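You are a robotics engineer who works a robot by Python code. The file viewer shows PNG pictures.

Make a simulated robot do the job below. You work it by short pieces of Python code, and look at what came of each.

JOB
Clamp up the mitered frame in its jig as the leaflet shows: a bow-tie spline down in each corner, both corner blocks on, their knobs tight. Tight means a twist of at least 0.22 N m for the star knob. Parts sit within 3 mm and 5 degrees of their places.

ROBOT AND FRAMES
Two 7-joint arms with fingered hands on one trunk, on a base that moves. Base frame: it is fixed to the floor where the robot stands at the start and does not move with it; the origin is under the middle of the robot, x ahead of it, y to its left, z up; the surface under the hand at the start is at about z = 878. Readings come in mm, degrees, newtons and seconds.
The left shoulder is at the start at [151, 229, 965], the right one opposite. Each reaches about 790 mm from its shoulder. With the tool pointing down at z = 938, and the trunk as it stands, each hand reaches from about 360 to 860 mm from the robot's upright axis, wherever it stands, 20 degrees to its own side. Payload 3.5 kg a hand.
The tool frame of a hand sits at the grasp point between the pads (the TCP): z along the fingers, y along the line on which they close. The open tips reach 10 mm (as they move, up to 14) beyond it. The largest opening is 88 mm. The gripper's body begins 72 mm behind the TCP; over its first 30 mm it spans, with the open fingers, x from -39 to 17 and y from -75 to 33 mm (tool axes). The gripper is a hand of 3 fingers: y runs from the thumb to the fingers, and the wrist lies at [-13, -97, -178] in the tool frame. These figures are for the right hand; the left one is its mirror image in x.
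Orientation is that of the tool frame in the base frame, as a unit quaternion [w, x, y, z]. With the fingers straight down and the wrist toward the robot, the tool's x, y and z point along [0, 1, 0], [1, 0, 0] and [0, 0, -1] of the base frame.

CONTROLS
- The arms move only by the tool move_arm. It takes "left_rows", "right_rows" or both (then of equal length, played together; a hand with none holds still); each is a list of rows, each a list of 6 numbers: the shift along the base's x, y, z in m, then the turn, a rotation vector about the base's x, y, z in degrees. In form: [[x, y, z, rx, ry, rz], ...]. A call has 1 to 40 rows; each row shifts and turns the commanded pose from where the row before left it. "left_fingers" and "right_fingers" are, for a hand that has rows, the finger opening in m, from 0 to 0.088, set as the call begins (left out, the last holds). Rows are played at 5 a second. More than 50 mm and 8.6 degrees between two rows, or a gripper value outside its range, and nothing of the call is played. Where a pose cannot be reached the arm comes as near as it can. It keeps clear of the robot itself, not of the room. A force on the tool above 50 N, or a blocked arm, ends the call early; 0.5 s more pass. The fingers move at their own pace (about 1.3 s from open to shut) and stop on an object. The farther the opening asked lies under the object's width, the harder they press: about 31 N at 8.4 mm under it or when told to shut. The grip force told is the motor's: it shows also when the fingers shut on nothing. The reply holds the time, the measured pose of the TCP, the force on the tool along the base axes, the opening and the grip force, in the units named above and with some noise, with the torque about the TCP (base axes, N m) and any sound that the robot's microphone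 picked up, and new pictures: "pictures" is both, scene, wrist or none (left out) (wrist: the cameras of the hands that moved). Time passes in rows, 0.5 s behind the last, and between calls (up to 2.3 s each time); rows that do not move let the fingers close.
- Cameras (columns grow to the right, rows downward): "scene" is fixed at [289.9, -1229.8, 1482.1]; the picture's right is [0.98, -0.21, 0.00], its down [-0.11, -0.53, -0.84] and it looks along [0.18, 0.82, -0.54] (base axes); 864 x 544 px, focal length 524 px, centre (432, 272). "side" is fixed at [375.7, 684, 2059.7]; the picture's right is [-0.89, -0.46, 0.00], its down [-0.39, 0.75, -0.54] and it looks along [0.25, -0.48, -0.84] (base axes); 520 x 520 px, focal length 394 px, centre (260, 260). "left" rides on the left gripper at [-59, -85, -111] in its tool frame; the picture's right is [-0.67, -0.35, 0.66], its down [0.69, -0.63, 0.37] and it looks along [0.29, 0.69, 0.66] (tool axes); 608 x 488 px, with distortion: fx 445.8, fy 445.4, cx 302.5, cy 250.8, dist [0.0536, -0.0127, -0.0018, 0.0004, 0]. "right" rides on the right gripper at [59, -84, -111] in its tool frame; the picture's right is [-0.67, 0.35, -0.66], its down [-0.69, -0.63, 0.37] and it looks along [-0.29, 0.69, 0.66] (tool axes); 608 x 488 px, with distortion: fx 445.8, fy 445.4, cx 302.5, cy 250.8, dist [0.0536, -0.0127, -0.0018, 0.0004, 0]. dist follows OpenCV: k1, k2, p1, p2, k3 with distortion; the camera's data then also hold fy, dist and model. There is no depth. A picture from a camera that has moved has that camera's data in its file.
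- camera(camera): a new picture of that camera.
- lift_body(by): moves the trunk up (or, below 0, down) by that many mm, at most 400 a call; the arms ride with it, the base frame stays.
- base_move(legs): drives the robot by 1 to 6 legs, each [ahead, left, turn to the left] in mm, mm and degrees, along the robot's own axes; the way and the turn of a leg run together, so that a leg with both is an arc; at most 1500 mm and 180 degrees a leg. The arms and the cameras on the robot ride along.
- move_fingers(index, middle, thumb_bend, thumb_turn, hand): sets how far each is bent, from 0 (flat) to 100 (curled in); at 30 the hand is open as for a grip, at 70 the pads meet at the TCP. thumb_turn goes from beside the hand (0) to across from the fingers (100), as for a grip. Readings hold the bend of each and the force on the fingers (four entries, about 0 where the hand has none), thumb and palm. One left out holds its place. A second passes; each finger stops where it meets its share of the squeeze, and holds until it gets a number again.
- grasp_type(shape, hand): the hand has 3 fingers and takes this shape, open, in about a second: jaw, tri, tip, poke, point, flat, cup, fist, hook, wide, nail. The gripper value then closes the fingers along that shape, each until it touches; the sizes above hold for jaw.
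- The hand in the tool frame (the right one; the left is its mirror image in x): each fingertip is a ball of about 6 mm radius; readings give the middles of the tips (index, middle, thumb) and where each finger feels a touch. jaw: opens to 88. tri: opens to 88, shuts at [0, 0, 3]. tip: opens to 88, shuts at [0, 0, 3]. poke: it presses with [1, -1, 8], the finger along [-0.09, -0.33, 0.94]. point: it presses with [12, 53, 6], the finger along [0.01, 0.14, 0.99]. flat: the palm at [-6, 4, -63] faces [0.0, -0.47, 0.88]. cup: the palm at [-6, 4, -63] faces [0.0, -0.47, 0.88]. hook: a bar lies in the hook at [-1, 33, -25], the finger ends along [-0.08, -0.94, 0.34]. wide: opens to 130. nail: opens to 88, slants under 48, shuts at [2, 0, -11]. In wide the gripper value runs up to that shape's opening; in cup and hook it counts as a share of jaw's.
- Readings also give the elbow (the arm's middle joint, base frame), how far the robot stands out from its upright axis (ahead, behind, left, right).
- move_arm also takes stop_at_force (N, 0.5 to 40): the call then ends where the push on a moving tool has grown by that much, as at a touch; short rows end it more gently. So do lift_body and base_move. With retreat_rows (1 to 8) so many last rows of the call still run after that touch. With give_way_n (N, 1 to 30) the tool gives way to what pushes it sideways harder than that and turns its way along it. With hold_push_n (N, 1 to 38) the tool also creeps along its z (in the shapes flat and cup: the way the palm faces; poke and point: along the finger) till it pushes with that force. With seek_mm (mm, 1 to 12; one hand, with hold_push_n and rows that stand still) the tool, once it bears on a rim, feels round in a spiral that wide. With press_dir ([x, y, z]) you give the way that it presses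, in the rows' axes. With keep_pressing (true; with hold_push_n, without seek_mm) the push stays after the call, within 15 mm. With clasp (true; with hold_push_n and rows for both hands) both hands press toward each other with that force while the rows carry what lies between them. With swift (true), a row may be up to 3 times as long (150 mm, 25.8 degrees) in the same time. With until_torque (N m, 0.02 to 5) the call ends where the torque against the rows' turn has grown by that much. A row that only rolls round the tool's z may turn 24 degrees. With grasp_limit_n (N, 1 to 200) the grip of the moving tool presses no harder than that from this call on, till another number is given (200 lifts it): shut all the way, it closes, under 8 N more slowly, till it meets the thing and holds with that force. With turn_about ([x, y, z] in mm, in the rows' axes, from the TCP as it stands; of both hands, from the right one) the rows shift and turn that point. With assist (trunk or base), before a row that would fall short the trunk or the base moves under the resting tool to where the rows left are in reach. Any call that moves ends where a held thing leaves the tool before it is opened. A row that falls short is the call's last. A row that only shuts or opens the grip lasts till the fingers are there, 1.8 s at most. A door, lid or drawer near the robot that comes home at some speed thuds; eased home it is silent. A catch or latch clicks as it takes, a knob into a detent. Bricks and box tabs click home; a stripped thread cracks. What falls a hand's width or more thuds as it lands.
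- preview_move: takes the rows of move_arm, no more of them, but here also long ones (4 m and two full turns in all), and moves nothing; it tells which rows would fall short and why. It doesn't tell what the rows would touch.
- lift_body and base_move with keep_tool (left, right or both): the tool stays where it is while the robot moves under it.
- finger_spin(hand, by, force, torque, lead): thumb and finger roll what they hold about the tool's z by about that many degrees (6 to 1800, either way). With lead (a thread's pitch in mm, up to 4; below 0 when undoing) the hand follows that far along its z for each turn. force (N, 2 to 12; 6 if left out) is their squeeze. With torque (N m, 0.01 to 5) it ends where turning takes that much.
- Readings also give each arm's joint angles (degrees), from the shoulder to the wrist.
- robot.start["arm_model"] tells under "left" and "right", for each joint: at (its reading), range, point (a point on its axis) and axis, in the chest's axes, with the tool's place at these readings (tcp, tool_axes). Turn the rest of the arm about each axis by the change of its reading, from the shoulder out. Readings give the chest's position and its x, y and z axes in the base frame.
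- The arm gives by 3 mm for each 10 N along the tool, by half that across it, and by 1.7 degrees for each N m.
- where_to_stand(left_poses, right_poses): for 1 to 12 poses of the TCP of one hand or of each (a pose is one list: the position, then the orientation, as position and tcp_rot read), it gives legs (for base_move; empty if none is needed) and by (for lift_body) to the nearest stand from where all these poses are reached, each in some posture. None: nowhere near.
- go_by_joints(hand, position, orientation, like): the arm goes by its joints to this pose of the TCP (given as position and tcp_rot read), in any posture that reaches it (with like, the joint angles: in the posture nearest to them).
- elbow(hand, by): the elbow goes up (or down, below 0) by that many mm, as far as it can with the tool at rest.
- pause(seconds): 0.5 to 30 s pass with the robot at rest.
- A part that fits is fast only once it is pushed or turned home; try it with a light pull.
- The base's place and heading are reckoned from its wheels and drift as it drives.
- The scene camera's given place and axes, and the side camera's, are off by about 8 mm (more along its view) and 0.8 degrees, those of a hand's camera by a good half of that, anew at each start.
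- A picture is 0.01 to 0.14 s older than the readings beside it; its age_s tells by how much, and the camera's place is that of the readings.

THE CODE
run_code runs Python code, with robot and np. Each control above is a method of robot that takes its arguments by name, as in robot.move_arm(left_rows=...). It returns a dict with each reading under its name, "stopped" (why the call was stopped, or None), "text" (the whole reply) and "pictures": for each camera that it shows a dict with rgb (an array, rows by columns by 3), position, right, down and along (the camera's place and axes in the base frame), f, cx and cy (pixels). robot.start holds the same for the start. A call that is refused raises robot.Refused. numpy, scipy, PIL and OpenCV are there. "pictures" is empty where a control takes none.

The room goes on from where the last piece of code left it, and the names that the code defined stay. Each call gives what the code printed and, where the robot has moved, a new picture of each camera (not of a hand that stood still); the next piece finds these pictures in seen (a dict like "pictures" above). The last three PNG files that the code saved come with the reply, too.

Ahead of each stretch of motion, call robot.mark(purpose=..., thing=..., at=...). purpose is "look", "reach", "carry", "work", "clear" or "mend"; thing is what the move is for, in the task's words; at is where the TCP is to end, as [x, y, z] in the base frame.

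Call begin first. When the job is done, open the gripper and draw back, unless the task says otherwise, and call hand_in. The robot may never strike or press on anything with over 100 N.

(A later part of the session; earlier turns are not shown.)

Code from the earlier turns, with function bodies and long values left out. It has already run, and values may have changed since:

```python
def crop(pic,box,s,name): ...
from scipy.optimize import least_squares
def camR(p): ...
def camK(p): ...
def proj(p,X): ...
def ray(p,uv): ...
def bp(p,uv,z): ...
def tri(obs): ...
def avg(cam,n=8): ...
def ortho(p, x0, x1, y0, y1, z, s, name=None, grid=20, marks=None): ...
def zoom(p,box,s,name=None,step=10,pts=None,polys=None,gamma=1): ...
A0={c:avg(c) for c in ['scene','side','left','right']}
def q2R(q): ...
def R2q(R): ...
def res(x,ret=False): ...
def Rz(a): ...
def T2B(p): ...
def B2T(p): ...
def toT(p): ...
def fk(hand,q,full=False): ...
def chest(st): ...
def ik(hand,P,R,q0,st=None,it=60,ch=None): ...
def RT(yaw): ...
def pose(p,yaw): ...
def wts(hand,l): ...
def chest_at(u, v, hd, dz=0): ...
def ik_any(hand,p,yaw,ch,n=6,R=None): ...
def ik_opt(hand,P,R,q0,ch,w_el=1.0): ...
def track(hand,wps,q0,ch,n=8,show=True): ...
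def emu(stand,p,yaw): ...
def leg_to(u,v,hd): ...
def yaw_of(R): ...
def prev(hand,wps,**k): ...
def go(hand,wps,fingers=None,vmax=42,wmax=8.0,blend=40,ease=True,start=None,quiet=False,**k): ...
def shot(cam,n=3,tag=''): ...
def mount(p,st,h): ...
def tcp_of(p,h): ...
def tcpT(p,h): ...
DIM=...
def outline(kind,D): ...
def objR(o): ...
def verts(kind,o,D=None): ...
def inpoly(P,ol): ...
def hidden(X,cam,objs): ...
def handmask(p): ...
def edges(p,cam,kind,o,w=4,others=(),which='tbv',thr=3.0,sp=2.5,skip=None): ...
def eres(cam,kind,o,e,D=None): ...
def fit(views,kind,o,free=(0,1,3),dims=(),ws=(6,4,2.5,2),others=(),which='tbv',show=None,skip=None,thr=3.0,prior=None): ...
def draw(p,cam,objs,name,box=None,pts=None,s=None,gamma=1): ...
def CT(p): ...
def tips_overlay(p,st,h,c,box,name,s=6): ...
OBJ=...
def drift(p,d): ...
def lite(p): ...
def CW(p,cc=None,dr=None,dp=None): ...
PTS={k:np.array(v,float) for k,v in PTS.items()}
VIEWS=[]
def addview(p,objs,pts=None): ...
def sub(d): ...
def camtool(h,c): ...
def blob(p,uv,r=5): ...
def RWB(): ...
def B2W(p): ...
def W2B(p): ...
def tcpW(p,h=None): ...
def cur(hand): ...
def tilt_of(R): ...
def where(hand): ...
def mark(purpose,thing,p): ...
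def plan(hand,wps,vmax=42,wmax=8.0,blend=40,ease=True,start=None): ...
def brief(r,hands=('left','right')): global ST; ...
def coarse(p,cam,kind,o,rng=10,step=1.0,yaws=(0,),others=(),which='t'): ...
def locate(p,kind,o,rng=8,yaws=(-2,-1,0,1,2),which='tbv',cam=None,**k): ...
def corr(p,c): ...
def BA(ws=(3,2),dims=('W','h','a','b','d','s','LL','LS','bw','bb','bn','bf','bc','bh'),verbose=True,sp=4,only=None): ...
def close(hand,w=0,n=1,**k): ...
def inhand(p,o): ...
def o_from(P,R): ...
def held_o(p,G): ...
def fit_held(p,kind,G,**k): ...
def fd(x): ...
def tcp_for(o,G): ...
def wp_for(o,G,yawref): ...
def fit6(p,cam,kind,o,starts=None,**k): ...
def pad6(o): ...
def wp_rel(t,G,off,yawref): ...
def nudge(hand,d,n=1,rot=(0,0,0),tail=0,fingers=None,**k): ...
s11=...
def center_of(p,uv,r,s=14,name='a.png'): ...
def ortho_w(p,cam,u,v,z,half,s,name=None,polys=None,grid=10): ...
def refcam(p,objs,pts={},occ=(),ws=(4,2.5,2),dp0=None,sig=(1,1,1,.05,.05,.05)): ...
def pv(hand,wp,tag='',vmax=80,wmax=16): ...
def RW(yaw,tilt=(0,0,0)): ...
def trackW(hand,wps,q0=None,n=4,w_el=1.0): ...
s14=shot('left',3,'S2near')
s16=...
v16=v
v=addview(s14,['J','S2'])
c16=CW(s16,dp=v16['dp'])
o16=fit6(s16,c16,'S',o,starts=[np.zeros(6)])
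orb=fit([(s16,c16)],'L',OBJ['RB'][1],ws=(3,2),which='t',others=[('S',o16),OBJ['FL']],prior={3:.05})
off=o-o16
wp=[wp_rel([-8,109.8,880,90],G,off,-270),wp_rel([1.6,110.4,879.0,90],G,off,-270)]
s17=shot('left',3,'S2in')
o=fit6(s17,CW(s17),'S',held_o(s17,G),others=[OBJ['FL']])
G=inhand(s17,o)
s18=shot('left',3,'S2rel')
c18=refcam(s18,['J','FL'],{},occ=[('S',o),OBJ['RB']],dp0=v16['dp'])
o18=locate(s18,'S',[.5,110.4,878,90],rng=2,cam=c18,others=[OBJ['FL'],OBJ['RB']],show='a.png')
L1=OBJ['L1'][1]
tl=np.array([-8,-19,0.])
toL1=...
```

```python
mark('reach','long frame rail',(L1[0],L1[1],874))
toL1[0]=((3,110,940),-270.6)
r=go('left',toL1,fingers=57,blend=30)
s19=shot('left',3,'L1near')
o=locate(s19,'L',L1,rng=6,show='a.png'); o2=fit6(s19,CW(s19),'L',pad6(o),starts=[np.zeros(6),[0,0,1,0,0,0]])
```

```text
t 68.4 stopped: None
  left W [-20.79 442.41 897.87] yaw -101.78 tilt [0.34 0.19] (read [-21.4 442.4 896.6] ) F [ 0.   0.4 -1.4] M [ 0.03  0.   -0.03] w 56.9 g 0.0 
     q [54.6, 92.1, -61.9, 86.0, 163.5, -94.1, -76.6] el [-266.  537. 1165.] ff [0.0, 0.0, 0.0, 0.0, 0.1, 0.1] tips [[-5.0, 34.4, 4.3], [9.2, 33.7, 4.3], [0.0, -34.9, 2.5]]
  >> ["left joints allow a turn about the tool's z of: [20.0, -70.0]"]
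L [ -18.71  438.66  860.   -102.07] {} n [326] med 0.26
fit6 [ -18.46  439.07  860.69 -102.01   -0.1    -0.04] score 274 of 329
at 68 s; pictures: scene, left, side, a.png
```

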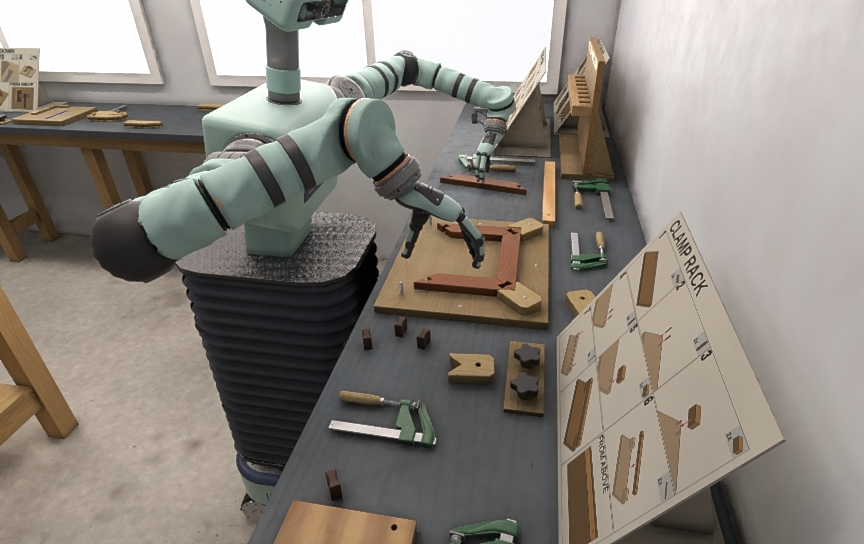

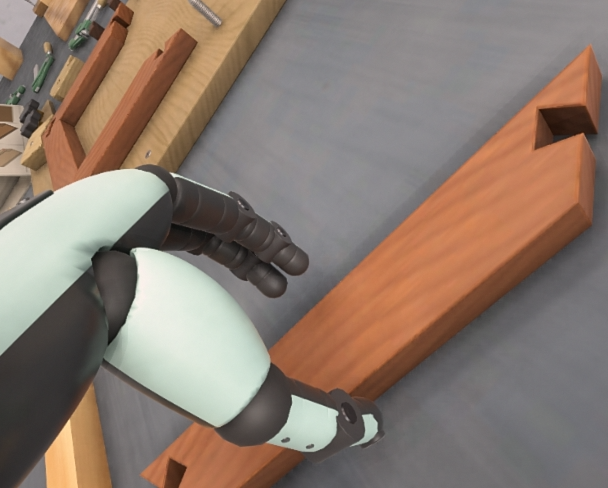

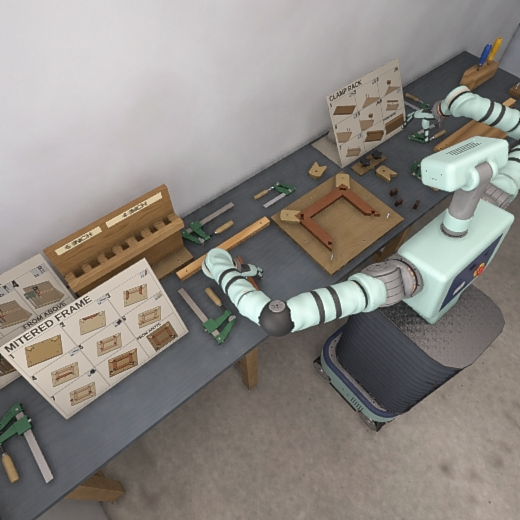

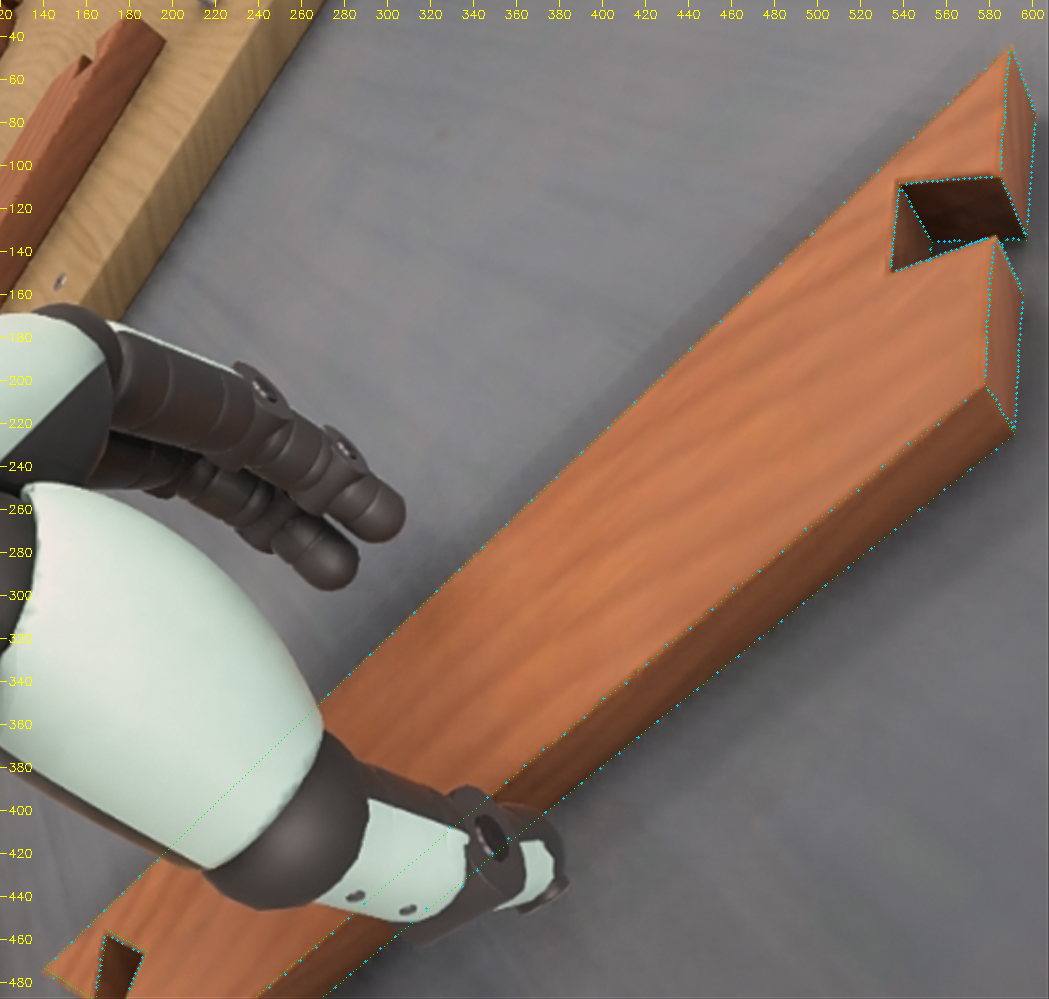

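```python
r=go('left',[((o2[0]-.7,o2[1]+.4,874.3),o[3])],vmax=10,stop_at_force=7)
assert not r['stopped']
r=close('left',0)
s20=shot('left',3,'L1held'); o=locate(s20,'L',o,rng=3); o=fit6(s20,CW(s20),'L',pad6(o)+[0,0,.5,0,0,0]); G=inhand(s20,o); print(G[0])
assert abs(o[4])<2 and abs(o[5])<2
wp=[((o[0]-4,o[1]-10,945),o[3],tl*.15),((-60,150,972),-140,tl*.45),((-92,0,945),-180,tl*.15),wp_for([-91,0.5,886,180],G,-180)]
mark('carry','long frame rail',(-80,0,891))
rr=prev('left',wp+[wp_for([-80,0,878,180],G,-180)])
if 'every row' in rr['text']:
    r=go('left',wp,vmax=38,blend=35)
    s21=shot('left',3,'L1pl'); sc=shot('scene',6,'L1pl')
    o=fit6(s21,CW(s21),'L',held_o(s21,G)); G=inhand(s21,o); print(G[0])
    draw(s21,CW(s21),[OBJ[k] for k in['J','RL','RR']]+[('L',o)],'a.png',box=(0,0,608,488))
    draw(sc,CW(sc),[OBJ[k] for k in['RL','RR']]+[('L',o)],'b.png')
```

```text
t 69.9 stopped: None
  left W [-16.7  437.91 873.36] yaw -102.34 tilt [-0.15  0.21] (read [-16.9 439.7 872.8] ) F [-0.2  0.   0.2] M [0.   0.02 0.03] w 56.9 g 0.0 
     q [52.8, 89.3, -62.0, 84.2, 161.8, -92.3, -79.0] el [-260.  533. 1148.] ff [0.0, 0.0, 0.0, 0.0, 0.0, 0.0] tips [[-5.0, 34.4, 4.3], [9.2, 33.7, 4.3], [0.0, -34.9, 2.5]]
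  >> ["left joints allow a turn about the tool's z of: [170.0, -70.0]"]
t 71.8 stopped: None
  left W [-16.82 438.13 873.42] yaw -102.34 tilt [-0.11  0.19] (read [-17.1 439.9 872.9] ) F [ 0.4 -0.8 -0.3] M [-0.   -0.02 -0.02] w 25.9 g 30.9 
     q [52.8, 89.3, -62.0, 84.2, 161.7, -92.3, -79.0] el [-260.  533. 1148.] ff [18.9, 11.6, 0.0, 0.1, 30.4, 0.0] tips [[-2.6, 20.7, 3.9], [10.9, 21.1, 3.8], [-0.1, -24.7, 2.8]]
  >> ["left joints allow a turn about the tool's z of: [170.0, -70.0]"]
L [ -16.25  439.72  860.   -100.01] {} n [309] med 0.33
fit6 [-16.41 439.54 859.74 -99.98  -0.08  -0.03] score 252 of 308
[ 0.14 -1.5  13.68]
17 rows: every row is in reach
left fingertips at the last pose, as now bent (base frame): [[468.0, -251.0, 889.0], [462.0, -264.0, 888.0], [508.0, -274.0, 889.0]]
t 76.3 stopped: None
  left W [-92.07   2.38 901.02] yaw 177.93 tilt [ 0.05 -0.14] (read [-92.9   2.1 899.5] ) F [-0.5 -0.3 -1.1] M [-0.01 -0.03  0.01] w 25.1 g 31.4 
     q [85.3, 25.3, -73.0, 93.5, 153.6, -114.6, -59.3] el [ -58.  271. 1092.] ff [18.3, 12.8, 0.0, 0.0, 31.1, 0.0] tips [[-5.6, 21.4, 3.0], [7.6, 21.3, 3.1], [-0.1, -24.7, 2.8]]
  >> ["left joints allow a turn about the tool's z of: [170.0, -180.0]"]
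fit6 [ -90.03    3.49  887.4  -181.86    1.37   -1.02] score 236 of 310
[-1.18 -1.96 13.63]
at 76 s; pictures: scene, left, side, a.png, b.png
```

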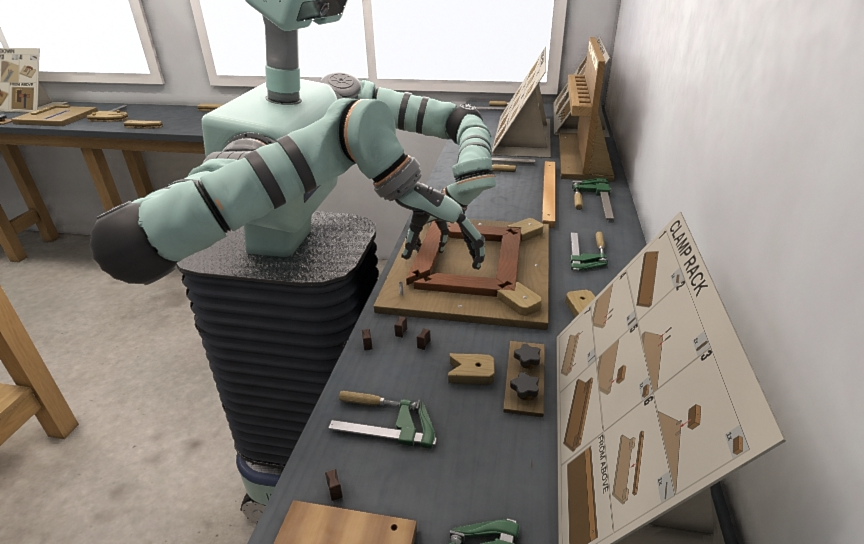

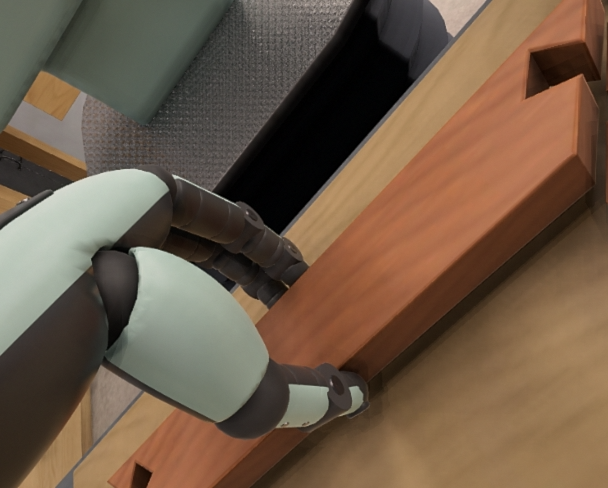

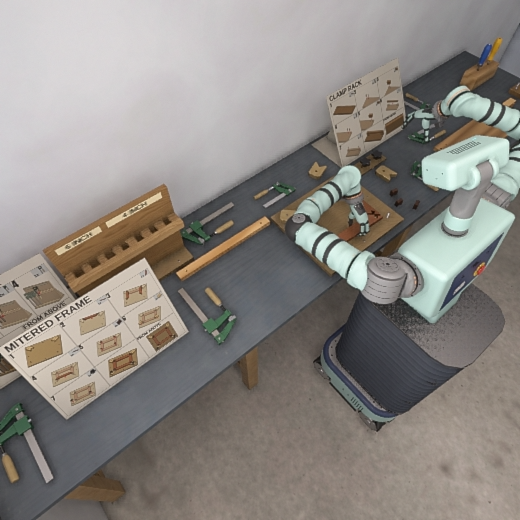

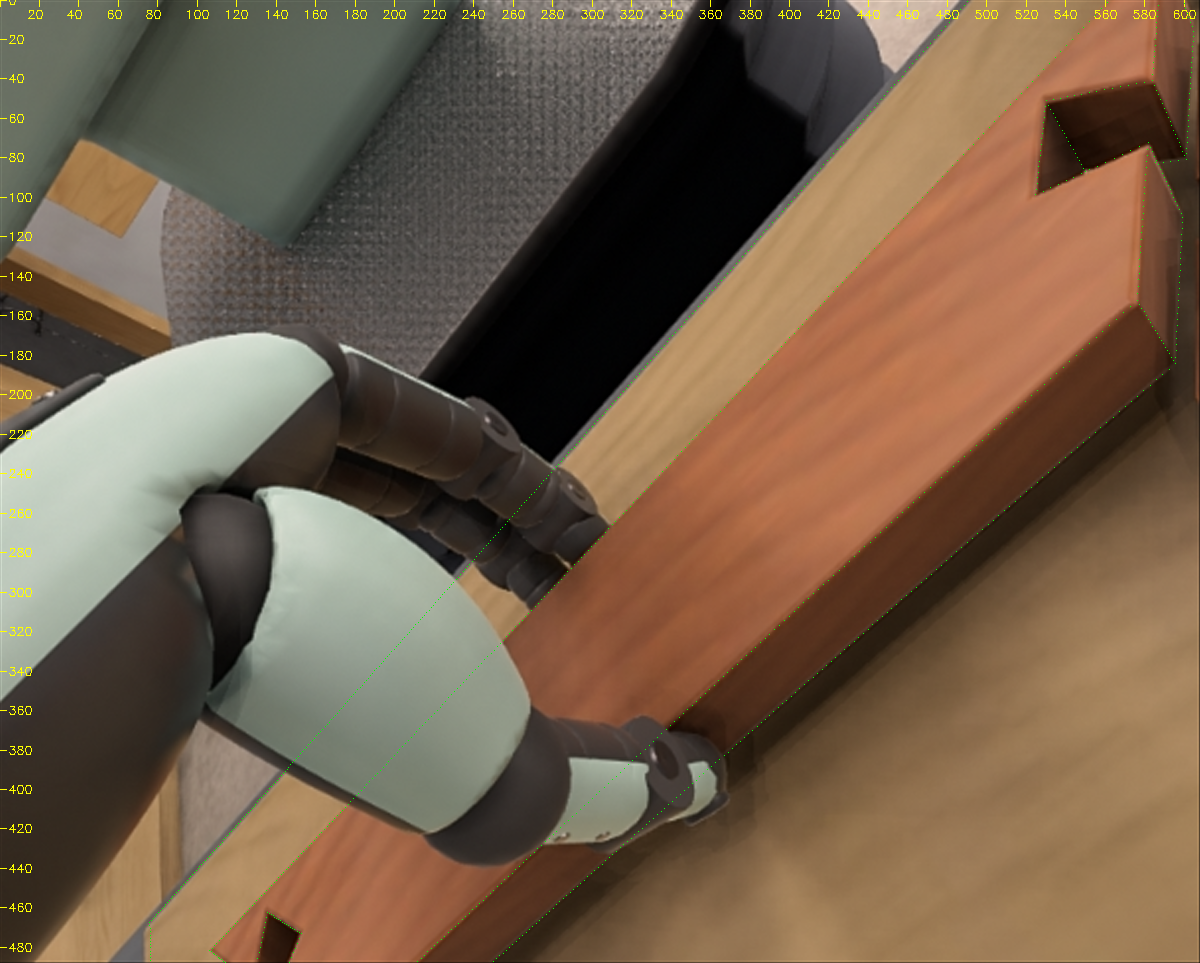

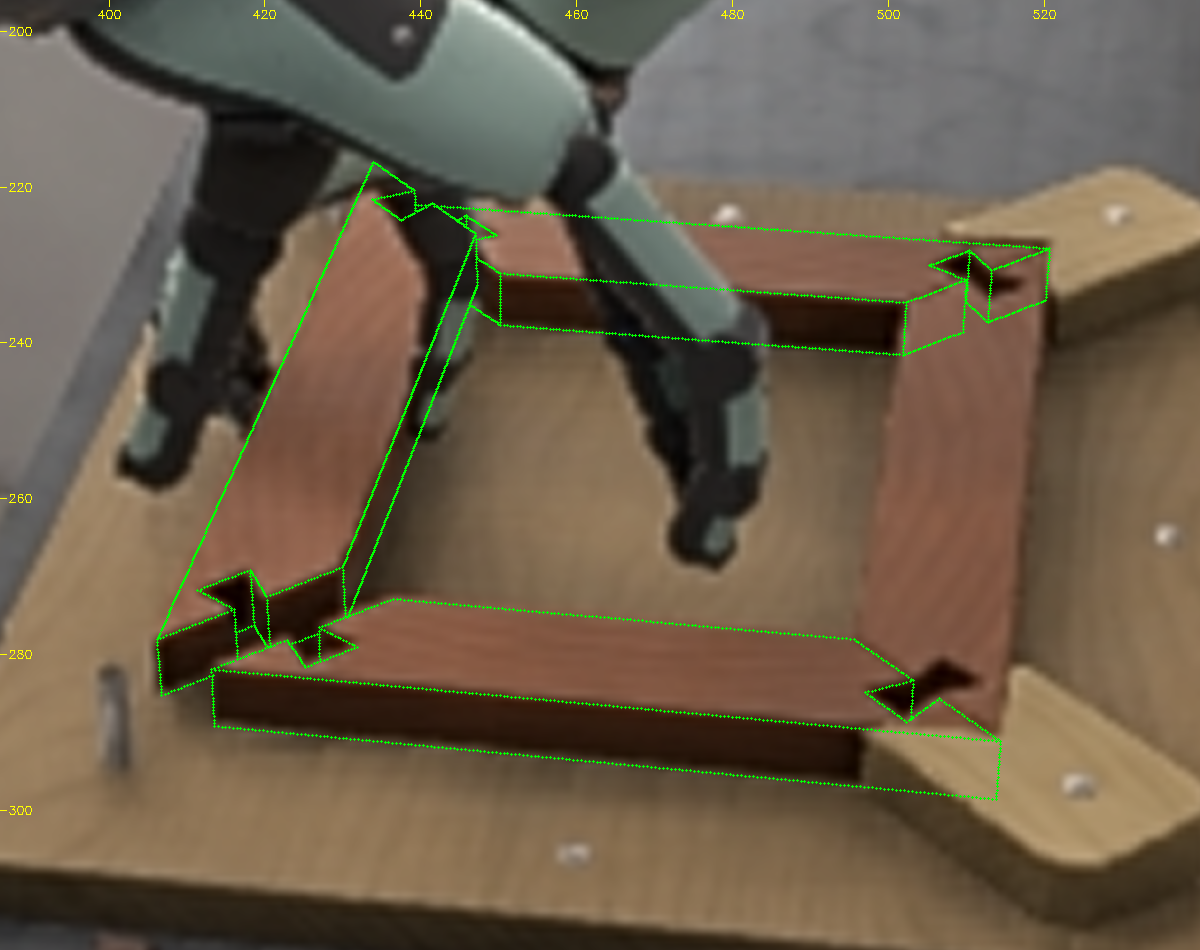

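```python
def joint_fit(p,kind,o,statics,sc=None,pts={},sig=(1,1,1,.05,.05,.05),ws=(4,2.5,2),dp0=None,occ=()):
    """fit the held part and this picture's camera pose together; the scene picture helps"""
    c0=CW(p); dp=np.zeros(6) if dp0 is None else dp0.copy(); o=pad6(o); sig=np.array(sig,float)
    obs=[(n,OBJ[n]) for n in statics]
    for w in ws:
        c=corr(c0,dp); allo=[b for n,b in obs]+list(occ)
        es=[edges(p,c,*ob,w=w,others=[b for b in allo if b is not ob]+[(kind,o)],thr=4,which='t' if n=='J' else 'tv') for n,ob in obs]
        eo=edges(p,c,kind,o,w=w,others=[b for n,b in obs if n!='J'],thr=3)
        e2=edges(sc,CW(sc),kind,o,w=1.5,others=[b for n,b in obs if n!='J'],thr=4) if sc is not None else []
        def f(x):
            c=corr(c0,x[:6]); r=[eres(c,*ob,e) for (n,ob),e in zip(obs,es) if len(e)]+[eres(c,kind,x[6:],eo)]
            if len(e2): r.append(eres(CW(sc),kind,x[6:],e2)*2)
            for n,uv in pts.items(): r.append(np.tile(proj(c,PTS[n])-uv,12))
            r.append(np.tile(x[:6]/sig*.1,50)); return np.concatenate(r)
        sl=least_squares(f,np.r_[dp,o],loss='cauchy',f_scale=max(.5,w/4)); dp=sl.x[:6]; o=sl.x[6:]
    print('joint: cam shift',camR(c0).T@dp[:3],'rot',dp[3:],'n',[len(e) for e in es],len(eo),len(e2),'->',o); p['dp']=dp
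    return o,corr(c0,dp)
o21,c21=joint_fit(s21,'L',o,['J','RL','RR'],sc)
off=o-o21; off[3]=(off[3]+180)%360-180
wp=[wp_rel([-88,0.6,882,-180],G,off,-180),wp_rel([-83.5,0.6,879.4,-180],G,off,-180)]
r=go('left',wp,vmax=4,wmax=1.2,blend=2,stop_at_force=3)
s22=shot('left',3,'L1pl2'); sc=shot('scene',6,'L1pl2')
o=fit6(s22,CW(s22),'L',held_o(s22,G),others=[OBJ['RL'],OBJ['RR']]); G=inhand(s22,o); print(G[0])
o22,c22=joint_fit(s22,'L',o,['J','RL','RR'],sc,dp0=s21['dp'])
draw(s22,c22,[OBJ[k] for k in['J','RL','RR']]+[('L',o22)],'a.png',box=(0,0,608,488))
draw(sc,CW(sc),[OBJ[k] for k in['RR']]+[('L',o22)],'b.png',box=(395,250,455,300),s=18)
```

```text
joint: cam shift [-0.98  0.18 -0.38] rot [ 0.01  0.01 -0.  ] n [11, 0, 0] 310 62 -> [ -91.02    3.69  887.01 -181.87    1.37   -1.03]
t 77.7 stopped: None
  left W [-84.55  -3.15 892.22] yaw 179.73 tilt [-1.33  0.9 ] (read [-86.3  -1.8 893.4] ) F [-0.8 -0.4 -1.4] M [-0.01  0.04 -0.08] w 25.1 g 30.8 
     q [83.7, 24.8, -72.2, 90.9, 152.8, -114.1, -61.0] el [ -61.  268. 1085.] ff [18.4, 12.0, 0.0, 0.0, 29.8, 0.0] tips [[-2.6, 21.4, 2.9], [11.1, 20.9, 2.7], [-0.7, -24.6, 3.4]]
  >> ["left joints allow a turn about the tool's z of: [170.0, -180.0]"]
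fit6 [-79.62   0.15 880.27 183.75  -1.49  -4.71] score 119 of 189
[-3.6  -5.09 11.78]
joint: cam shift [-3.97 -1.32 -1.06] rot [ 0.01 -0.01  0.01] n [8, 0, 0] 183 56 -> [-81.66  -1.99 881.17 183.47  -1.2   -6.33]
at 78 s; pictures: scene, left, side, a.png, b.png
```

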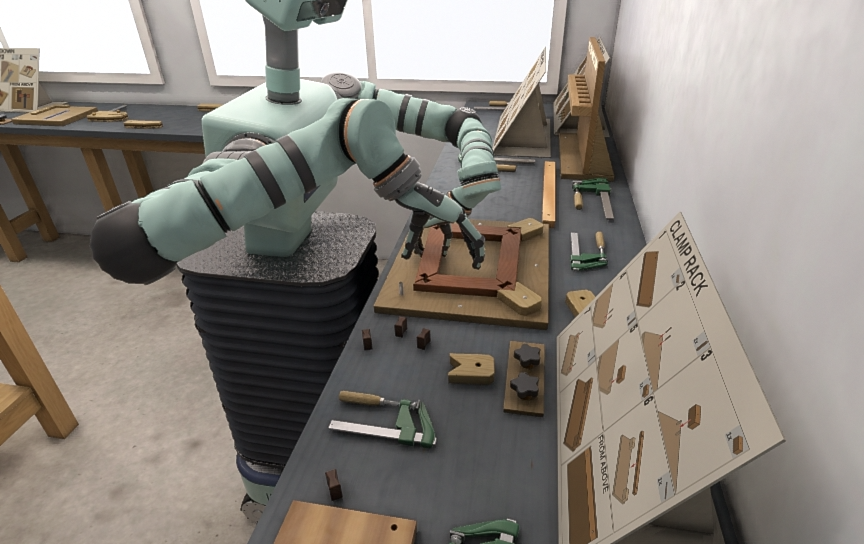

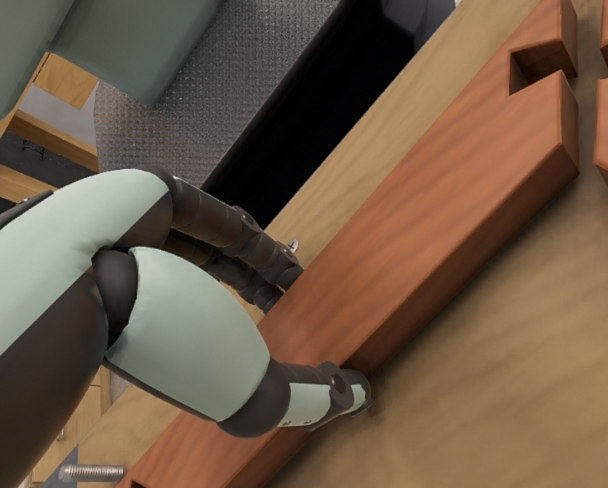

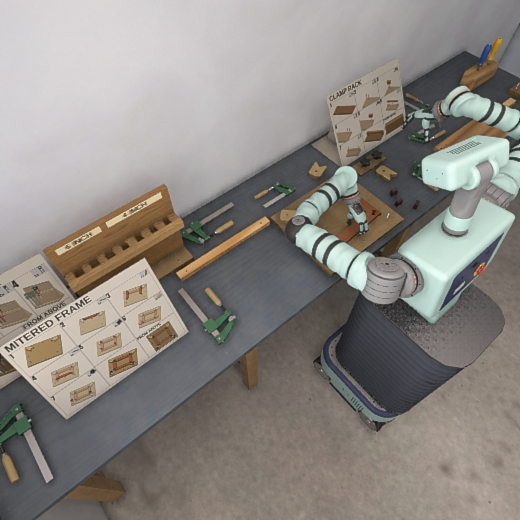

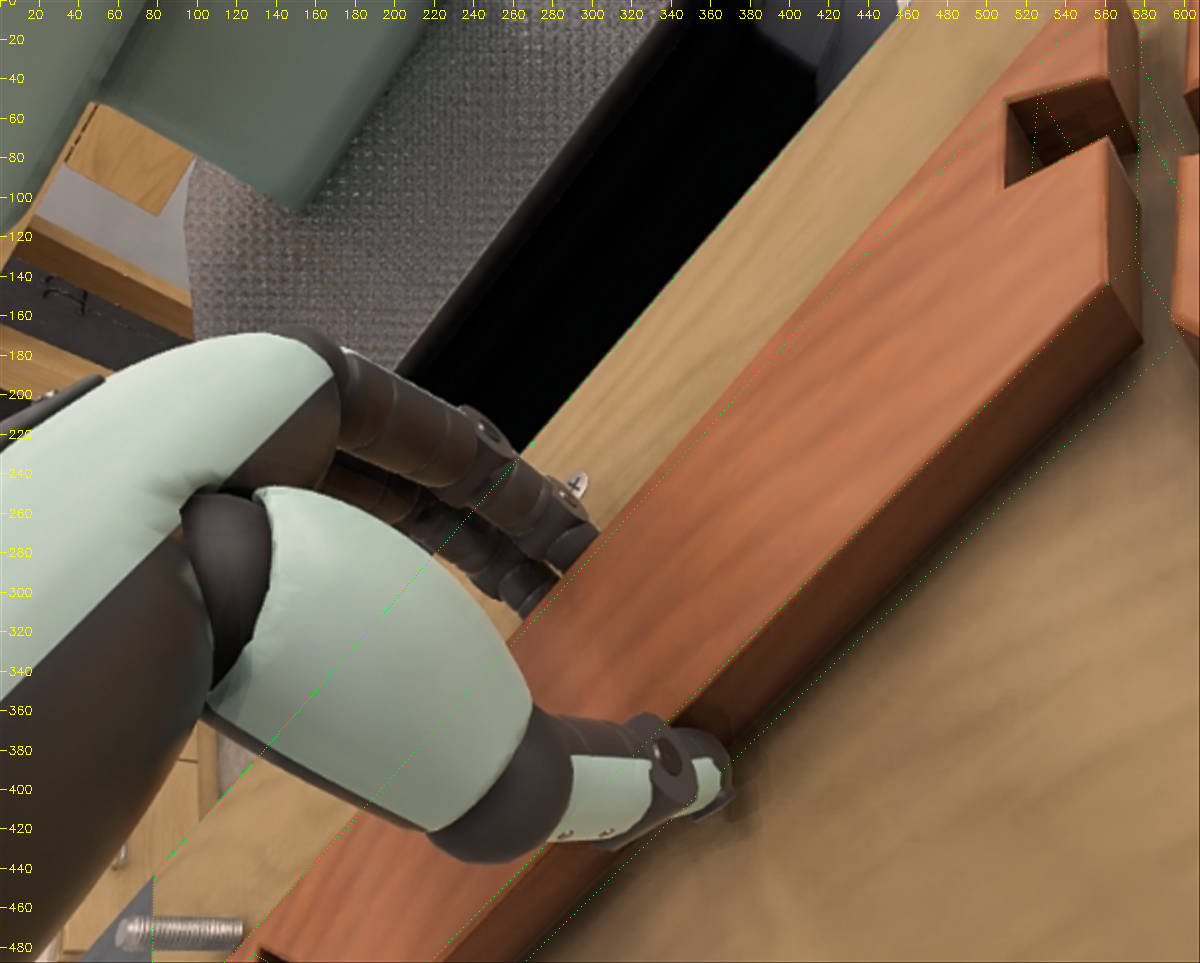

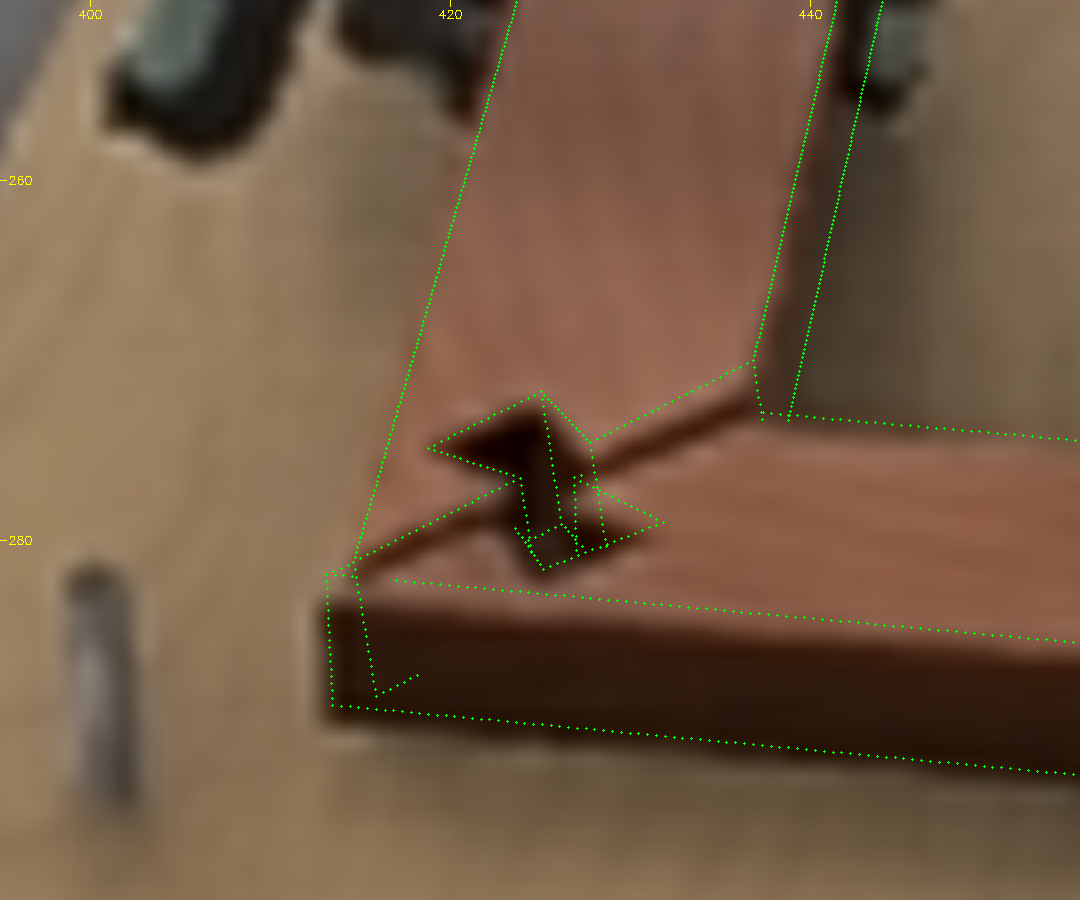

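```python
def pnp(cam,kind,o,corr_px,free=(0,1,2,3,4,5)):
    o=pad6(o); free=list(free)
    def f(x):
        oo=o.copy(); oo[free]=x; V=verts(kind,oo)
        return np.r_[np.concatenate([proj(cam,V[i])-uv for i,uv in corr_px.items()]),(x-o[free])*.05]
    sl=least_squares(f,o[free]); o[free]=sl.x; print('pnp',o,np.abs(sl.fun).max()); return o
V=verts('L',[-84,0,879,182,0,0]); print({i:np.round(proj(CW(s22),V[i])).tolist() for i in range(24)})
o=pnp(CW(s22),'L',[-84,-2,879,182,0,0],{10:(561,37),9:(509.5,51),8:(509,95),7:(561,70),6:(560,143),18:(579,173),2:(131,481)})
o=fit6(s22,CW(s22),'L',o,starts=[np.zeros(6)],others=[OBJ['RL'],OBJ['RR']]); G=inhand(s22,o); print(G[0])
rr_=locate(sc,'S',[0,-111,878,-89],rng=2,yaws=(-1,-.5,0,.5,1,1.5),others=[OBJ['FR'],OBJ['RB'],('L',o)])
zoom(s22,(40,440,160,488),10,'c.png',step=10)
o22,c22=joint_fit(s22,'L',o,['J','RL'],sc,dp0=s21['dp'],pts={'stR':(62.5,473)},occ=[('S',rr_)])
draw(s22,c22,[OBJ[k] for k in['J','RL']]+[('S',rr_),('L',o22)],'a.png',box=(0,0,608,488))
draw(sc,CW(sc),[('S',rr_),('L',o22),OBJ['RB'],OBJ['FR']],'b.png',box=(395,250,525,305),s=9)
```

```text
{0: [107.0, 487.0], 1: [130.0, 503.0], 2: [137.0, 465.0], 3: [155.0, 475.0], 4: [141.0, 510.0], 5: [171.0, 531.0], 6: [572.0, 133.0], 7: [574.0, 57.0], 8: [519.0, 85.0], 9: [522.0, 40.0], 10: [574.0, 27.0], 11: [577.0, -38.0], 12: [143.0, 487.0], 13: [168.0, 502.0], 14: [173.0, 467.0], 15: [192.0, 476.0], 16: [179.0, 509.0], 17: [211.0, 528.0], 18: [591.0, 167.0], 19: [592.0, 95.0], 20: [540.0, 119.0], 21: [542.0, 76.0], 22: [592.0, 67.0], 23: [593.0, 6.0]}
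pnp [-82.93  -3.16 878.72 183.69  -0.64   1.52] 2.017845889398444
fit6 [-82.97  -3.   878.58 183.7   -0.74   0.38] score 227 of 291
[-0.48 -1.78 13.6 ]
S [  -0.68 -111.36  878.    -88.56] {} n [100] med 0.12
joint: cam shift [-1.49  2.66  1.69] rot [ 0.03 -0.01  0.03] n [10, 46] 291 58 -> [-84.56  -0.31 880.29 183.65  -0.76   0.4 ]
at 78 s; pictures: c.png, a.png, b.png
```

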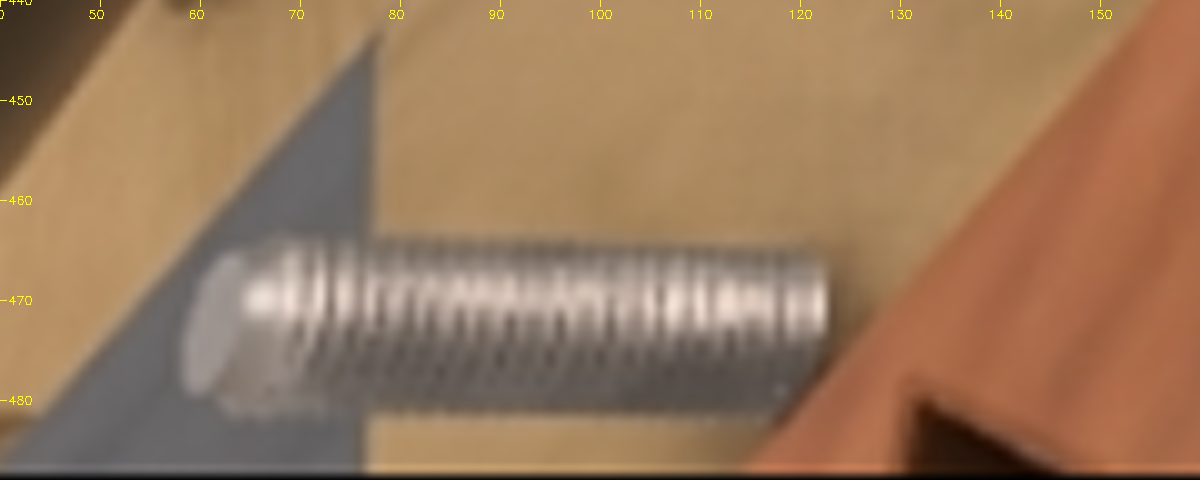

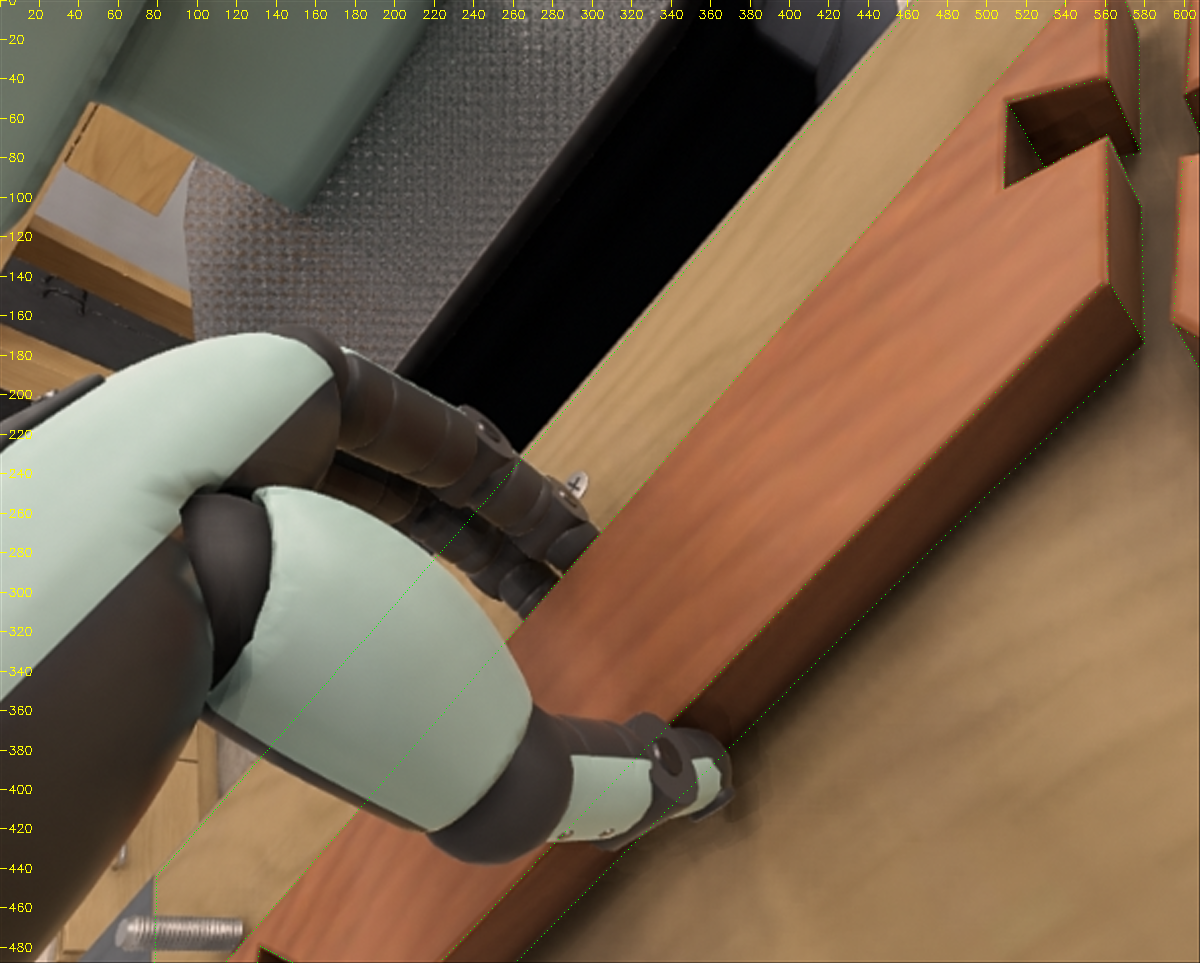

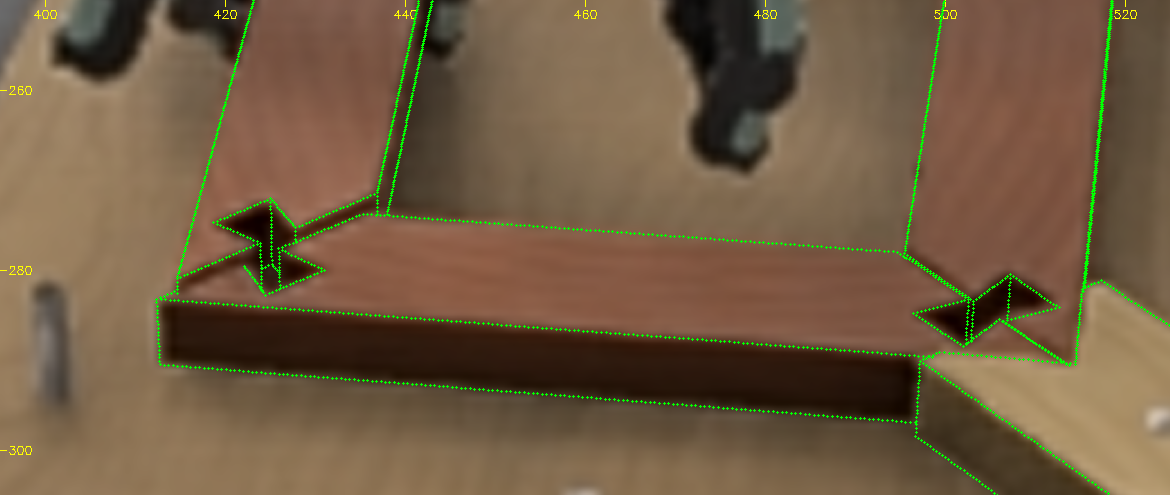

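```python
scA=A0['scene']; csc=CW(scA)
c11=CW(s11,dp=[v for v in VIEWS if v['p'] is s11][0]['dp'])
print(tri([(csc,(400.5,320.5)),(c11,(333,31))]),tri([(csc,(423,332.5)),(c11,(266,82))]))
DIM.update(sl=12.5,sb=7.3,sa=4.3,sh=28)
def spline_at(top,yaws,views,rng=2):
    o=coarse(views[0][0],views[0][1],'P',[top[0],top[1],860,0],rng=rng,step=.5,yaws=yaws,which='tbv')
    return o
t1=tri([(csc,(400.5,320.5)),(c11,(333,31))])[0]; t2=tri([(csc,(423,332.5)),(c11,(266,82))])[0]
DIM['sh']=float((t1[2]+t2[2])/2-860)
for nm,t,f in[('P1',t1,'a.png'),('P2',t2,'b.png')]:
    vs=[(s11,c11),(scA,csc)]
    o_=spline_at(t,np.arange(-90,90,4),vs)
    o_=fit(vs,'P',o_,dims=('sl','sb','sa','sh'),ws=(3,2,2)); OBJ[nm]=('P',o_); old=dict(DIM); DIM.update(fit.dims)
    draw(s11,c11,[OBJ[nm]],f,gamma=.6)
zoom(s11,(240,0,400,140),8,'c.png',step=10,gamma=.55)
```

```text
(array([ -98.17, -245.08,  888.72]), [[-0.1, -0.0], [-0.2, 0.4]]) (array([ -52.53, -270.01,  887.05]), [[-0.7, -0.1], [-1.2, 2.0]])
P [ -98.86 -247.13  860.     -6.59] {'sl': 13.31, 'sb': 7.59, 'sa': 3.97, 'sh': 26.75} n [99, 16] med 0.08
P [ -50.73 -273.08  860.    -12.85] {'sl': 13.22, 'sb': 7.5, 'sa': 4.3, 'sh': 26.87} n [96, 21] med 0.09
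at 78 s; pictures: a.png, b.png, c.png
```

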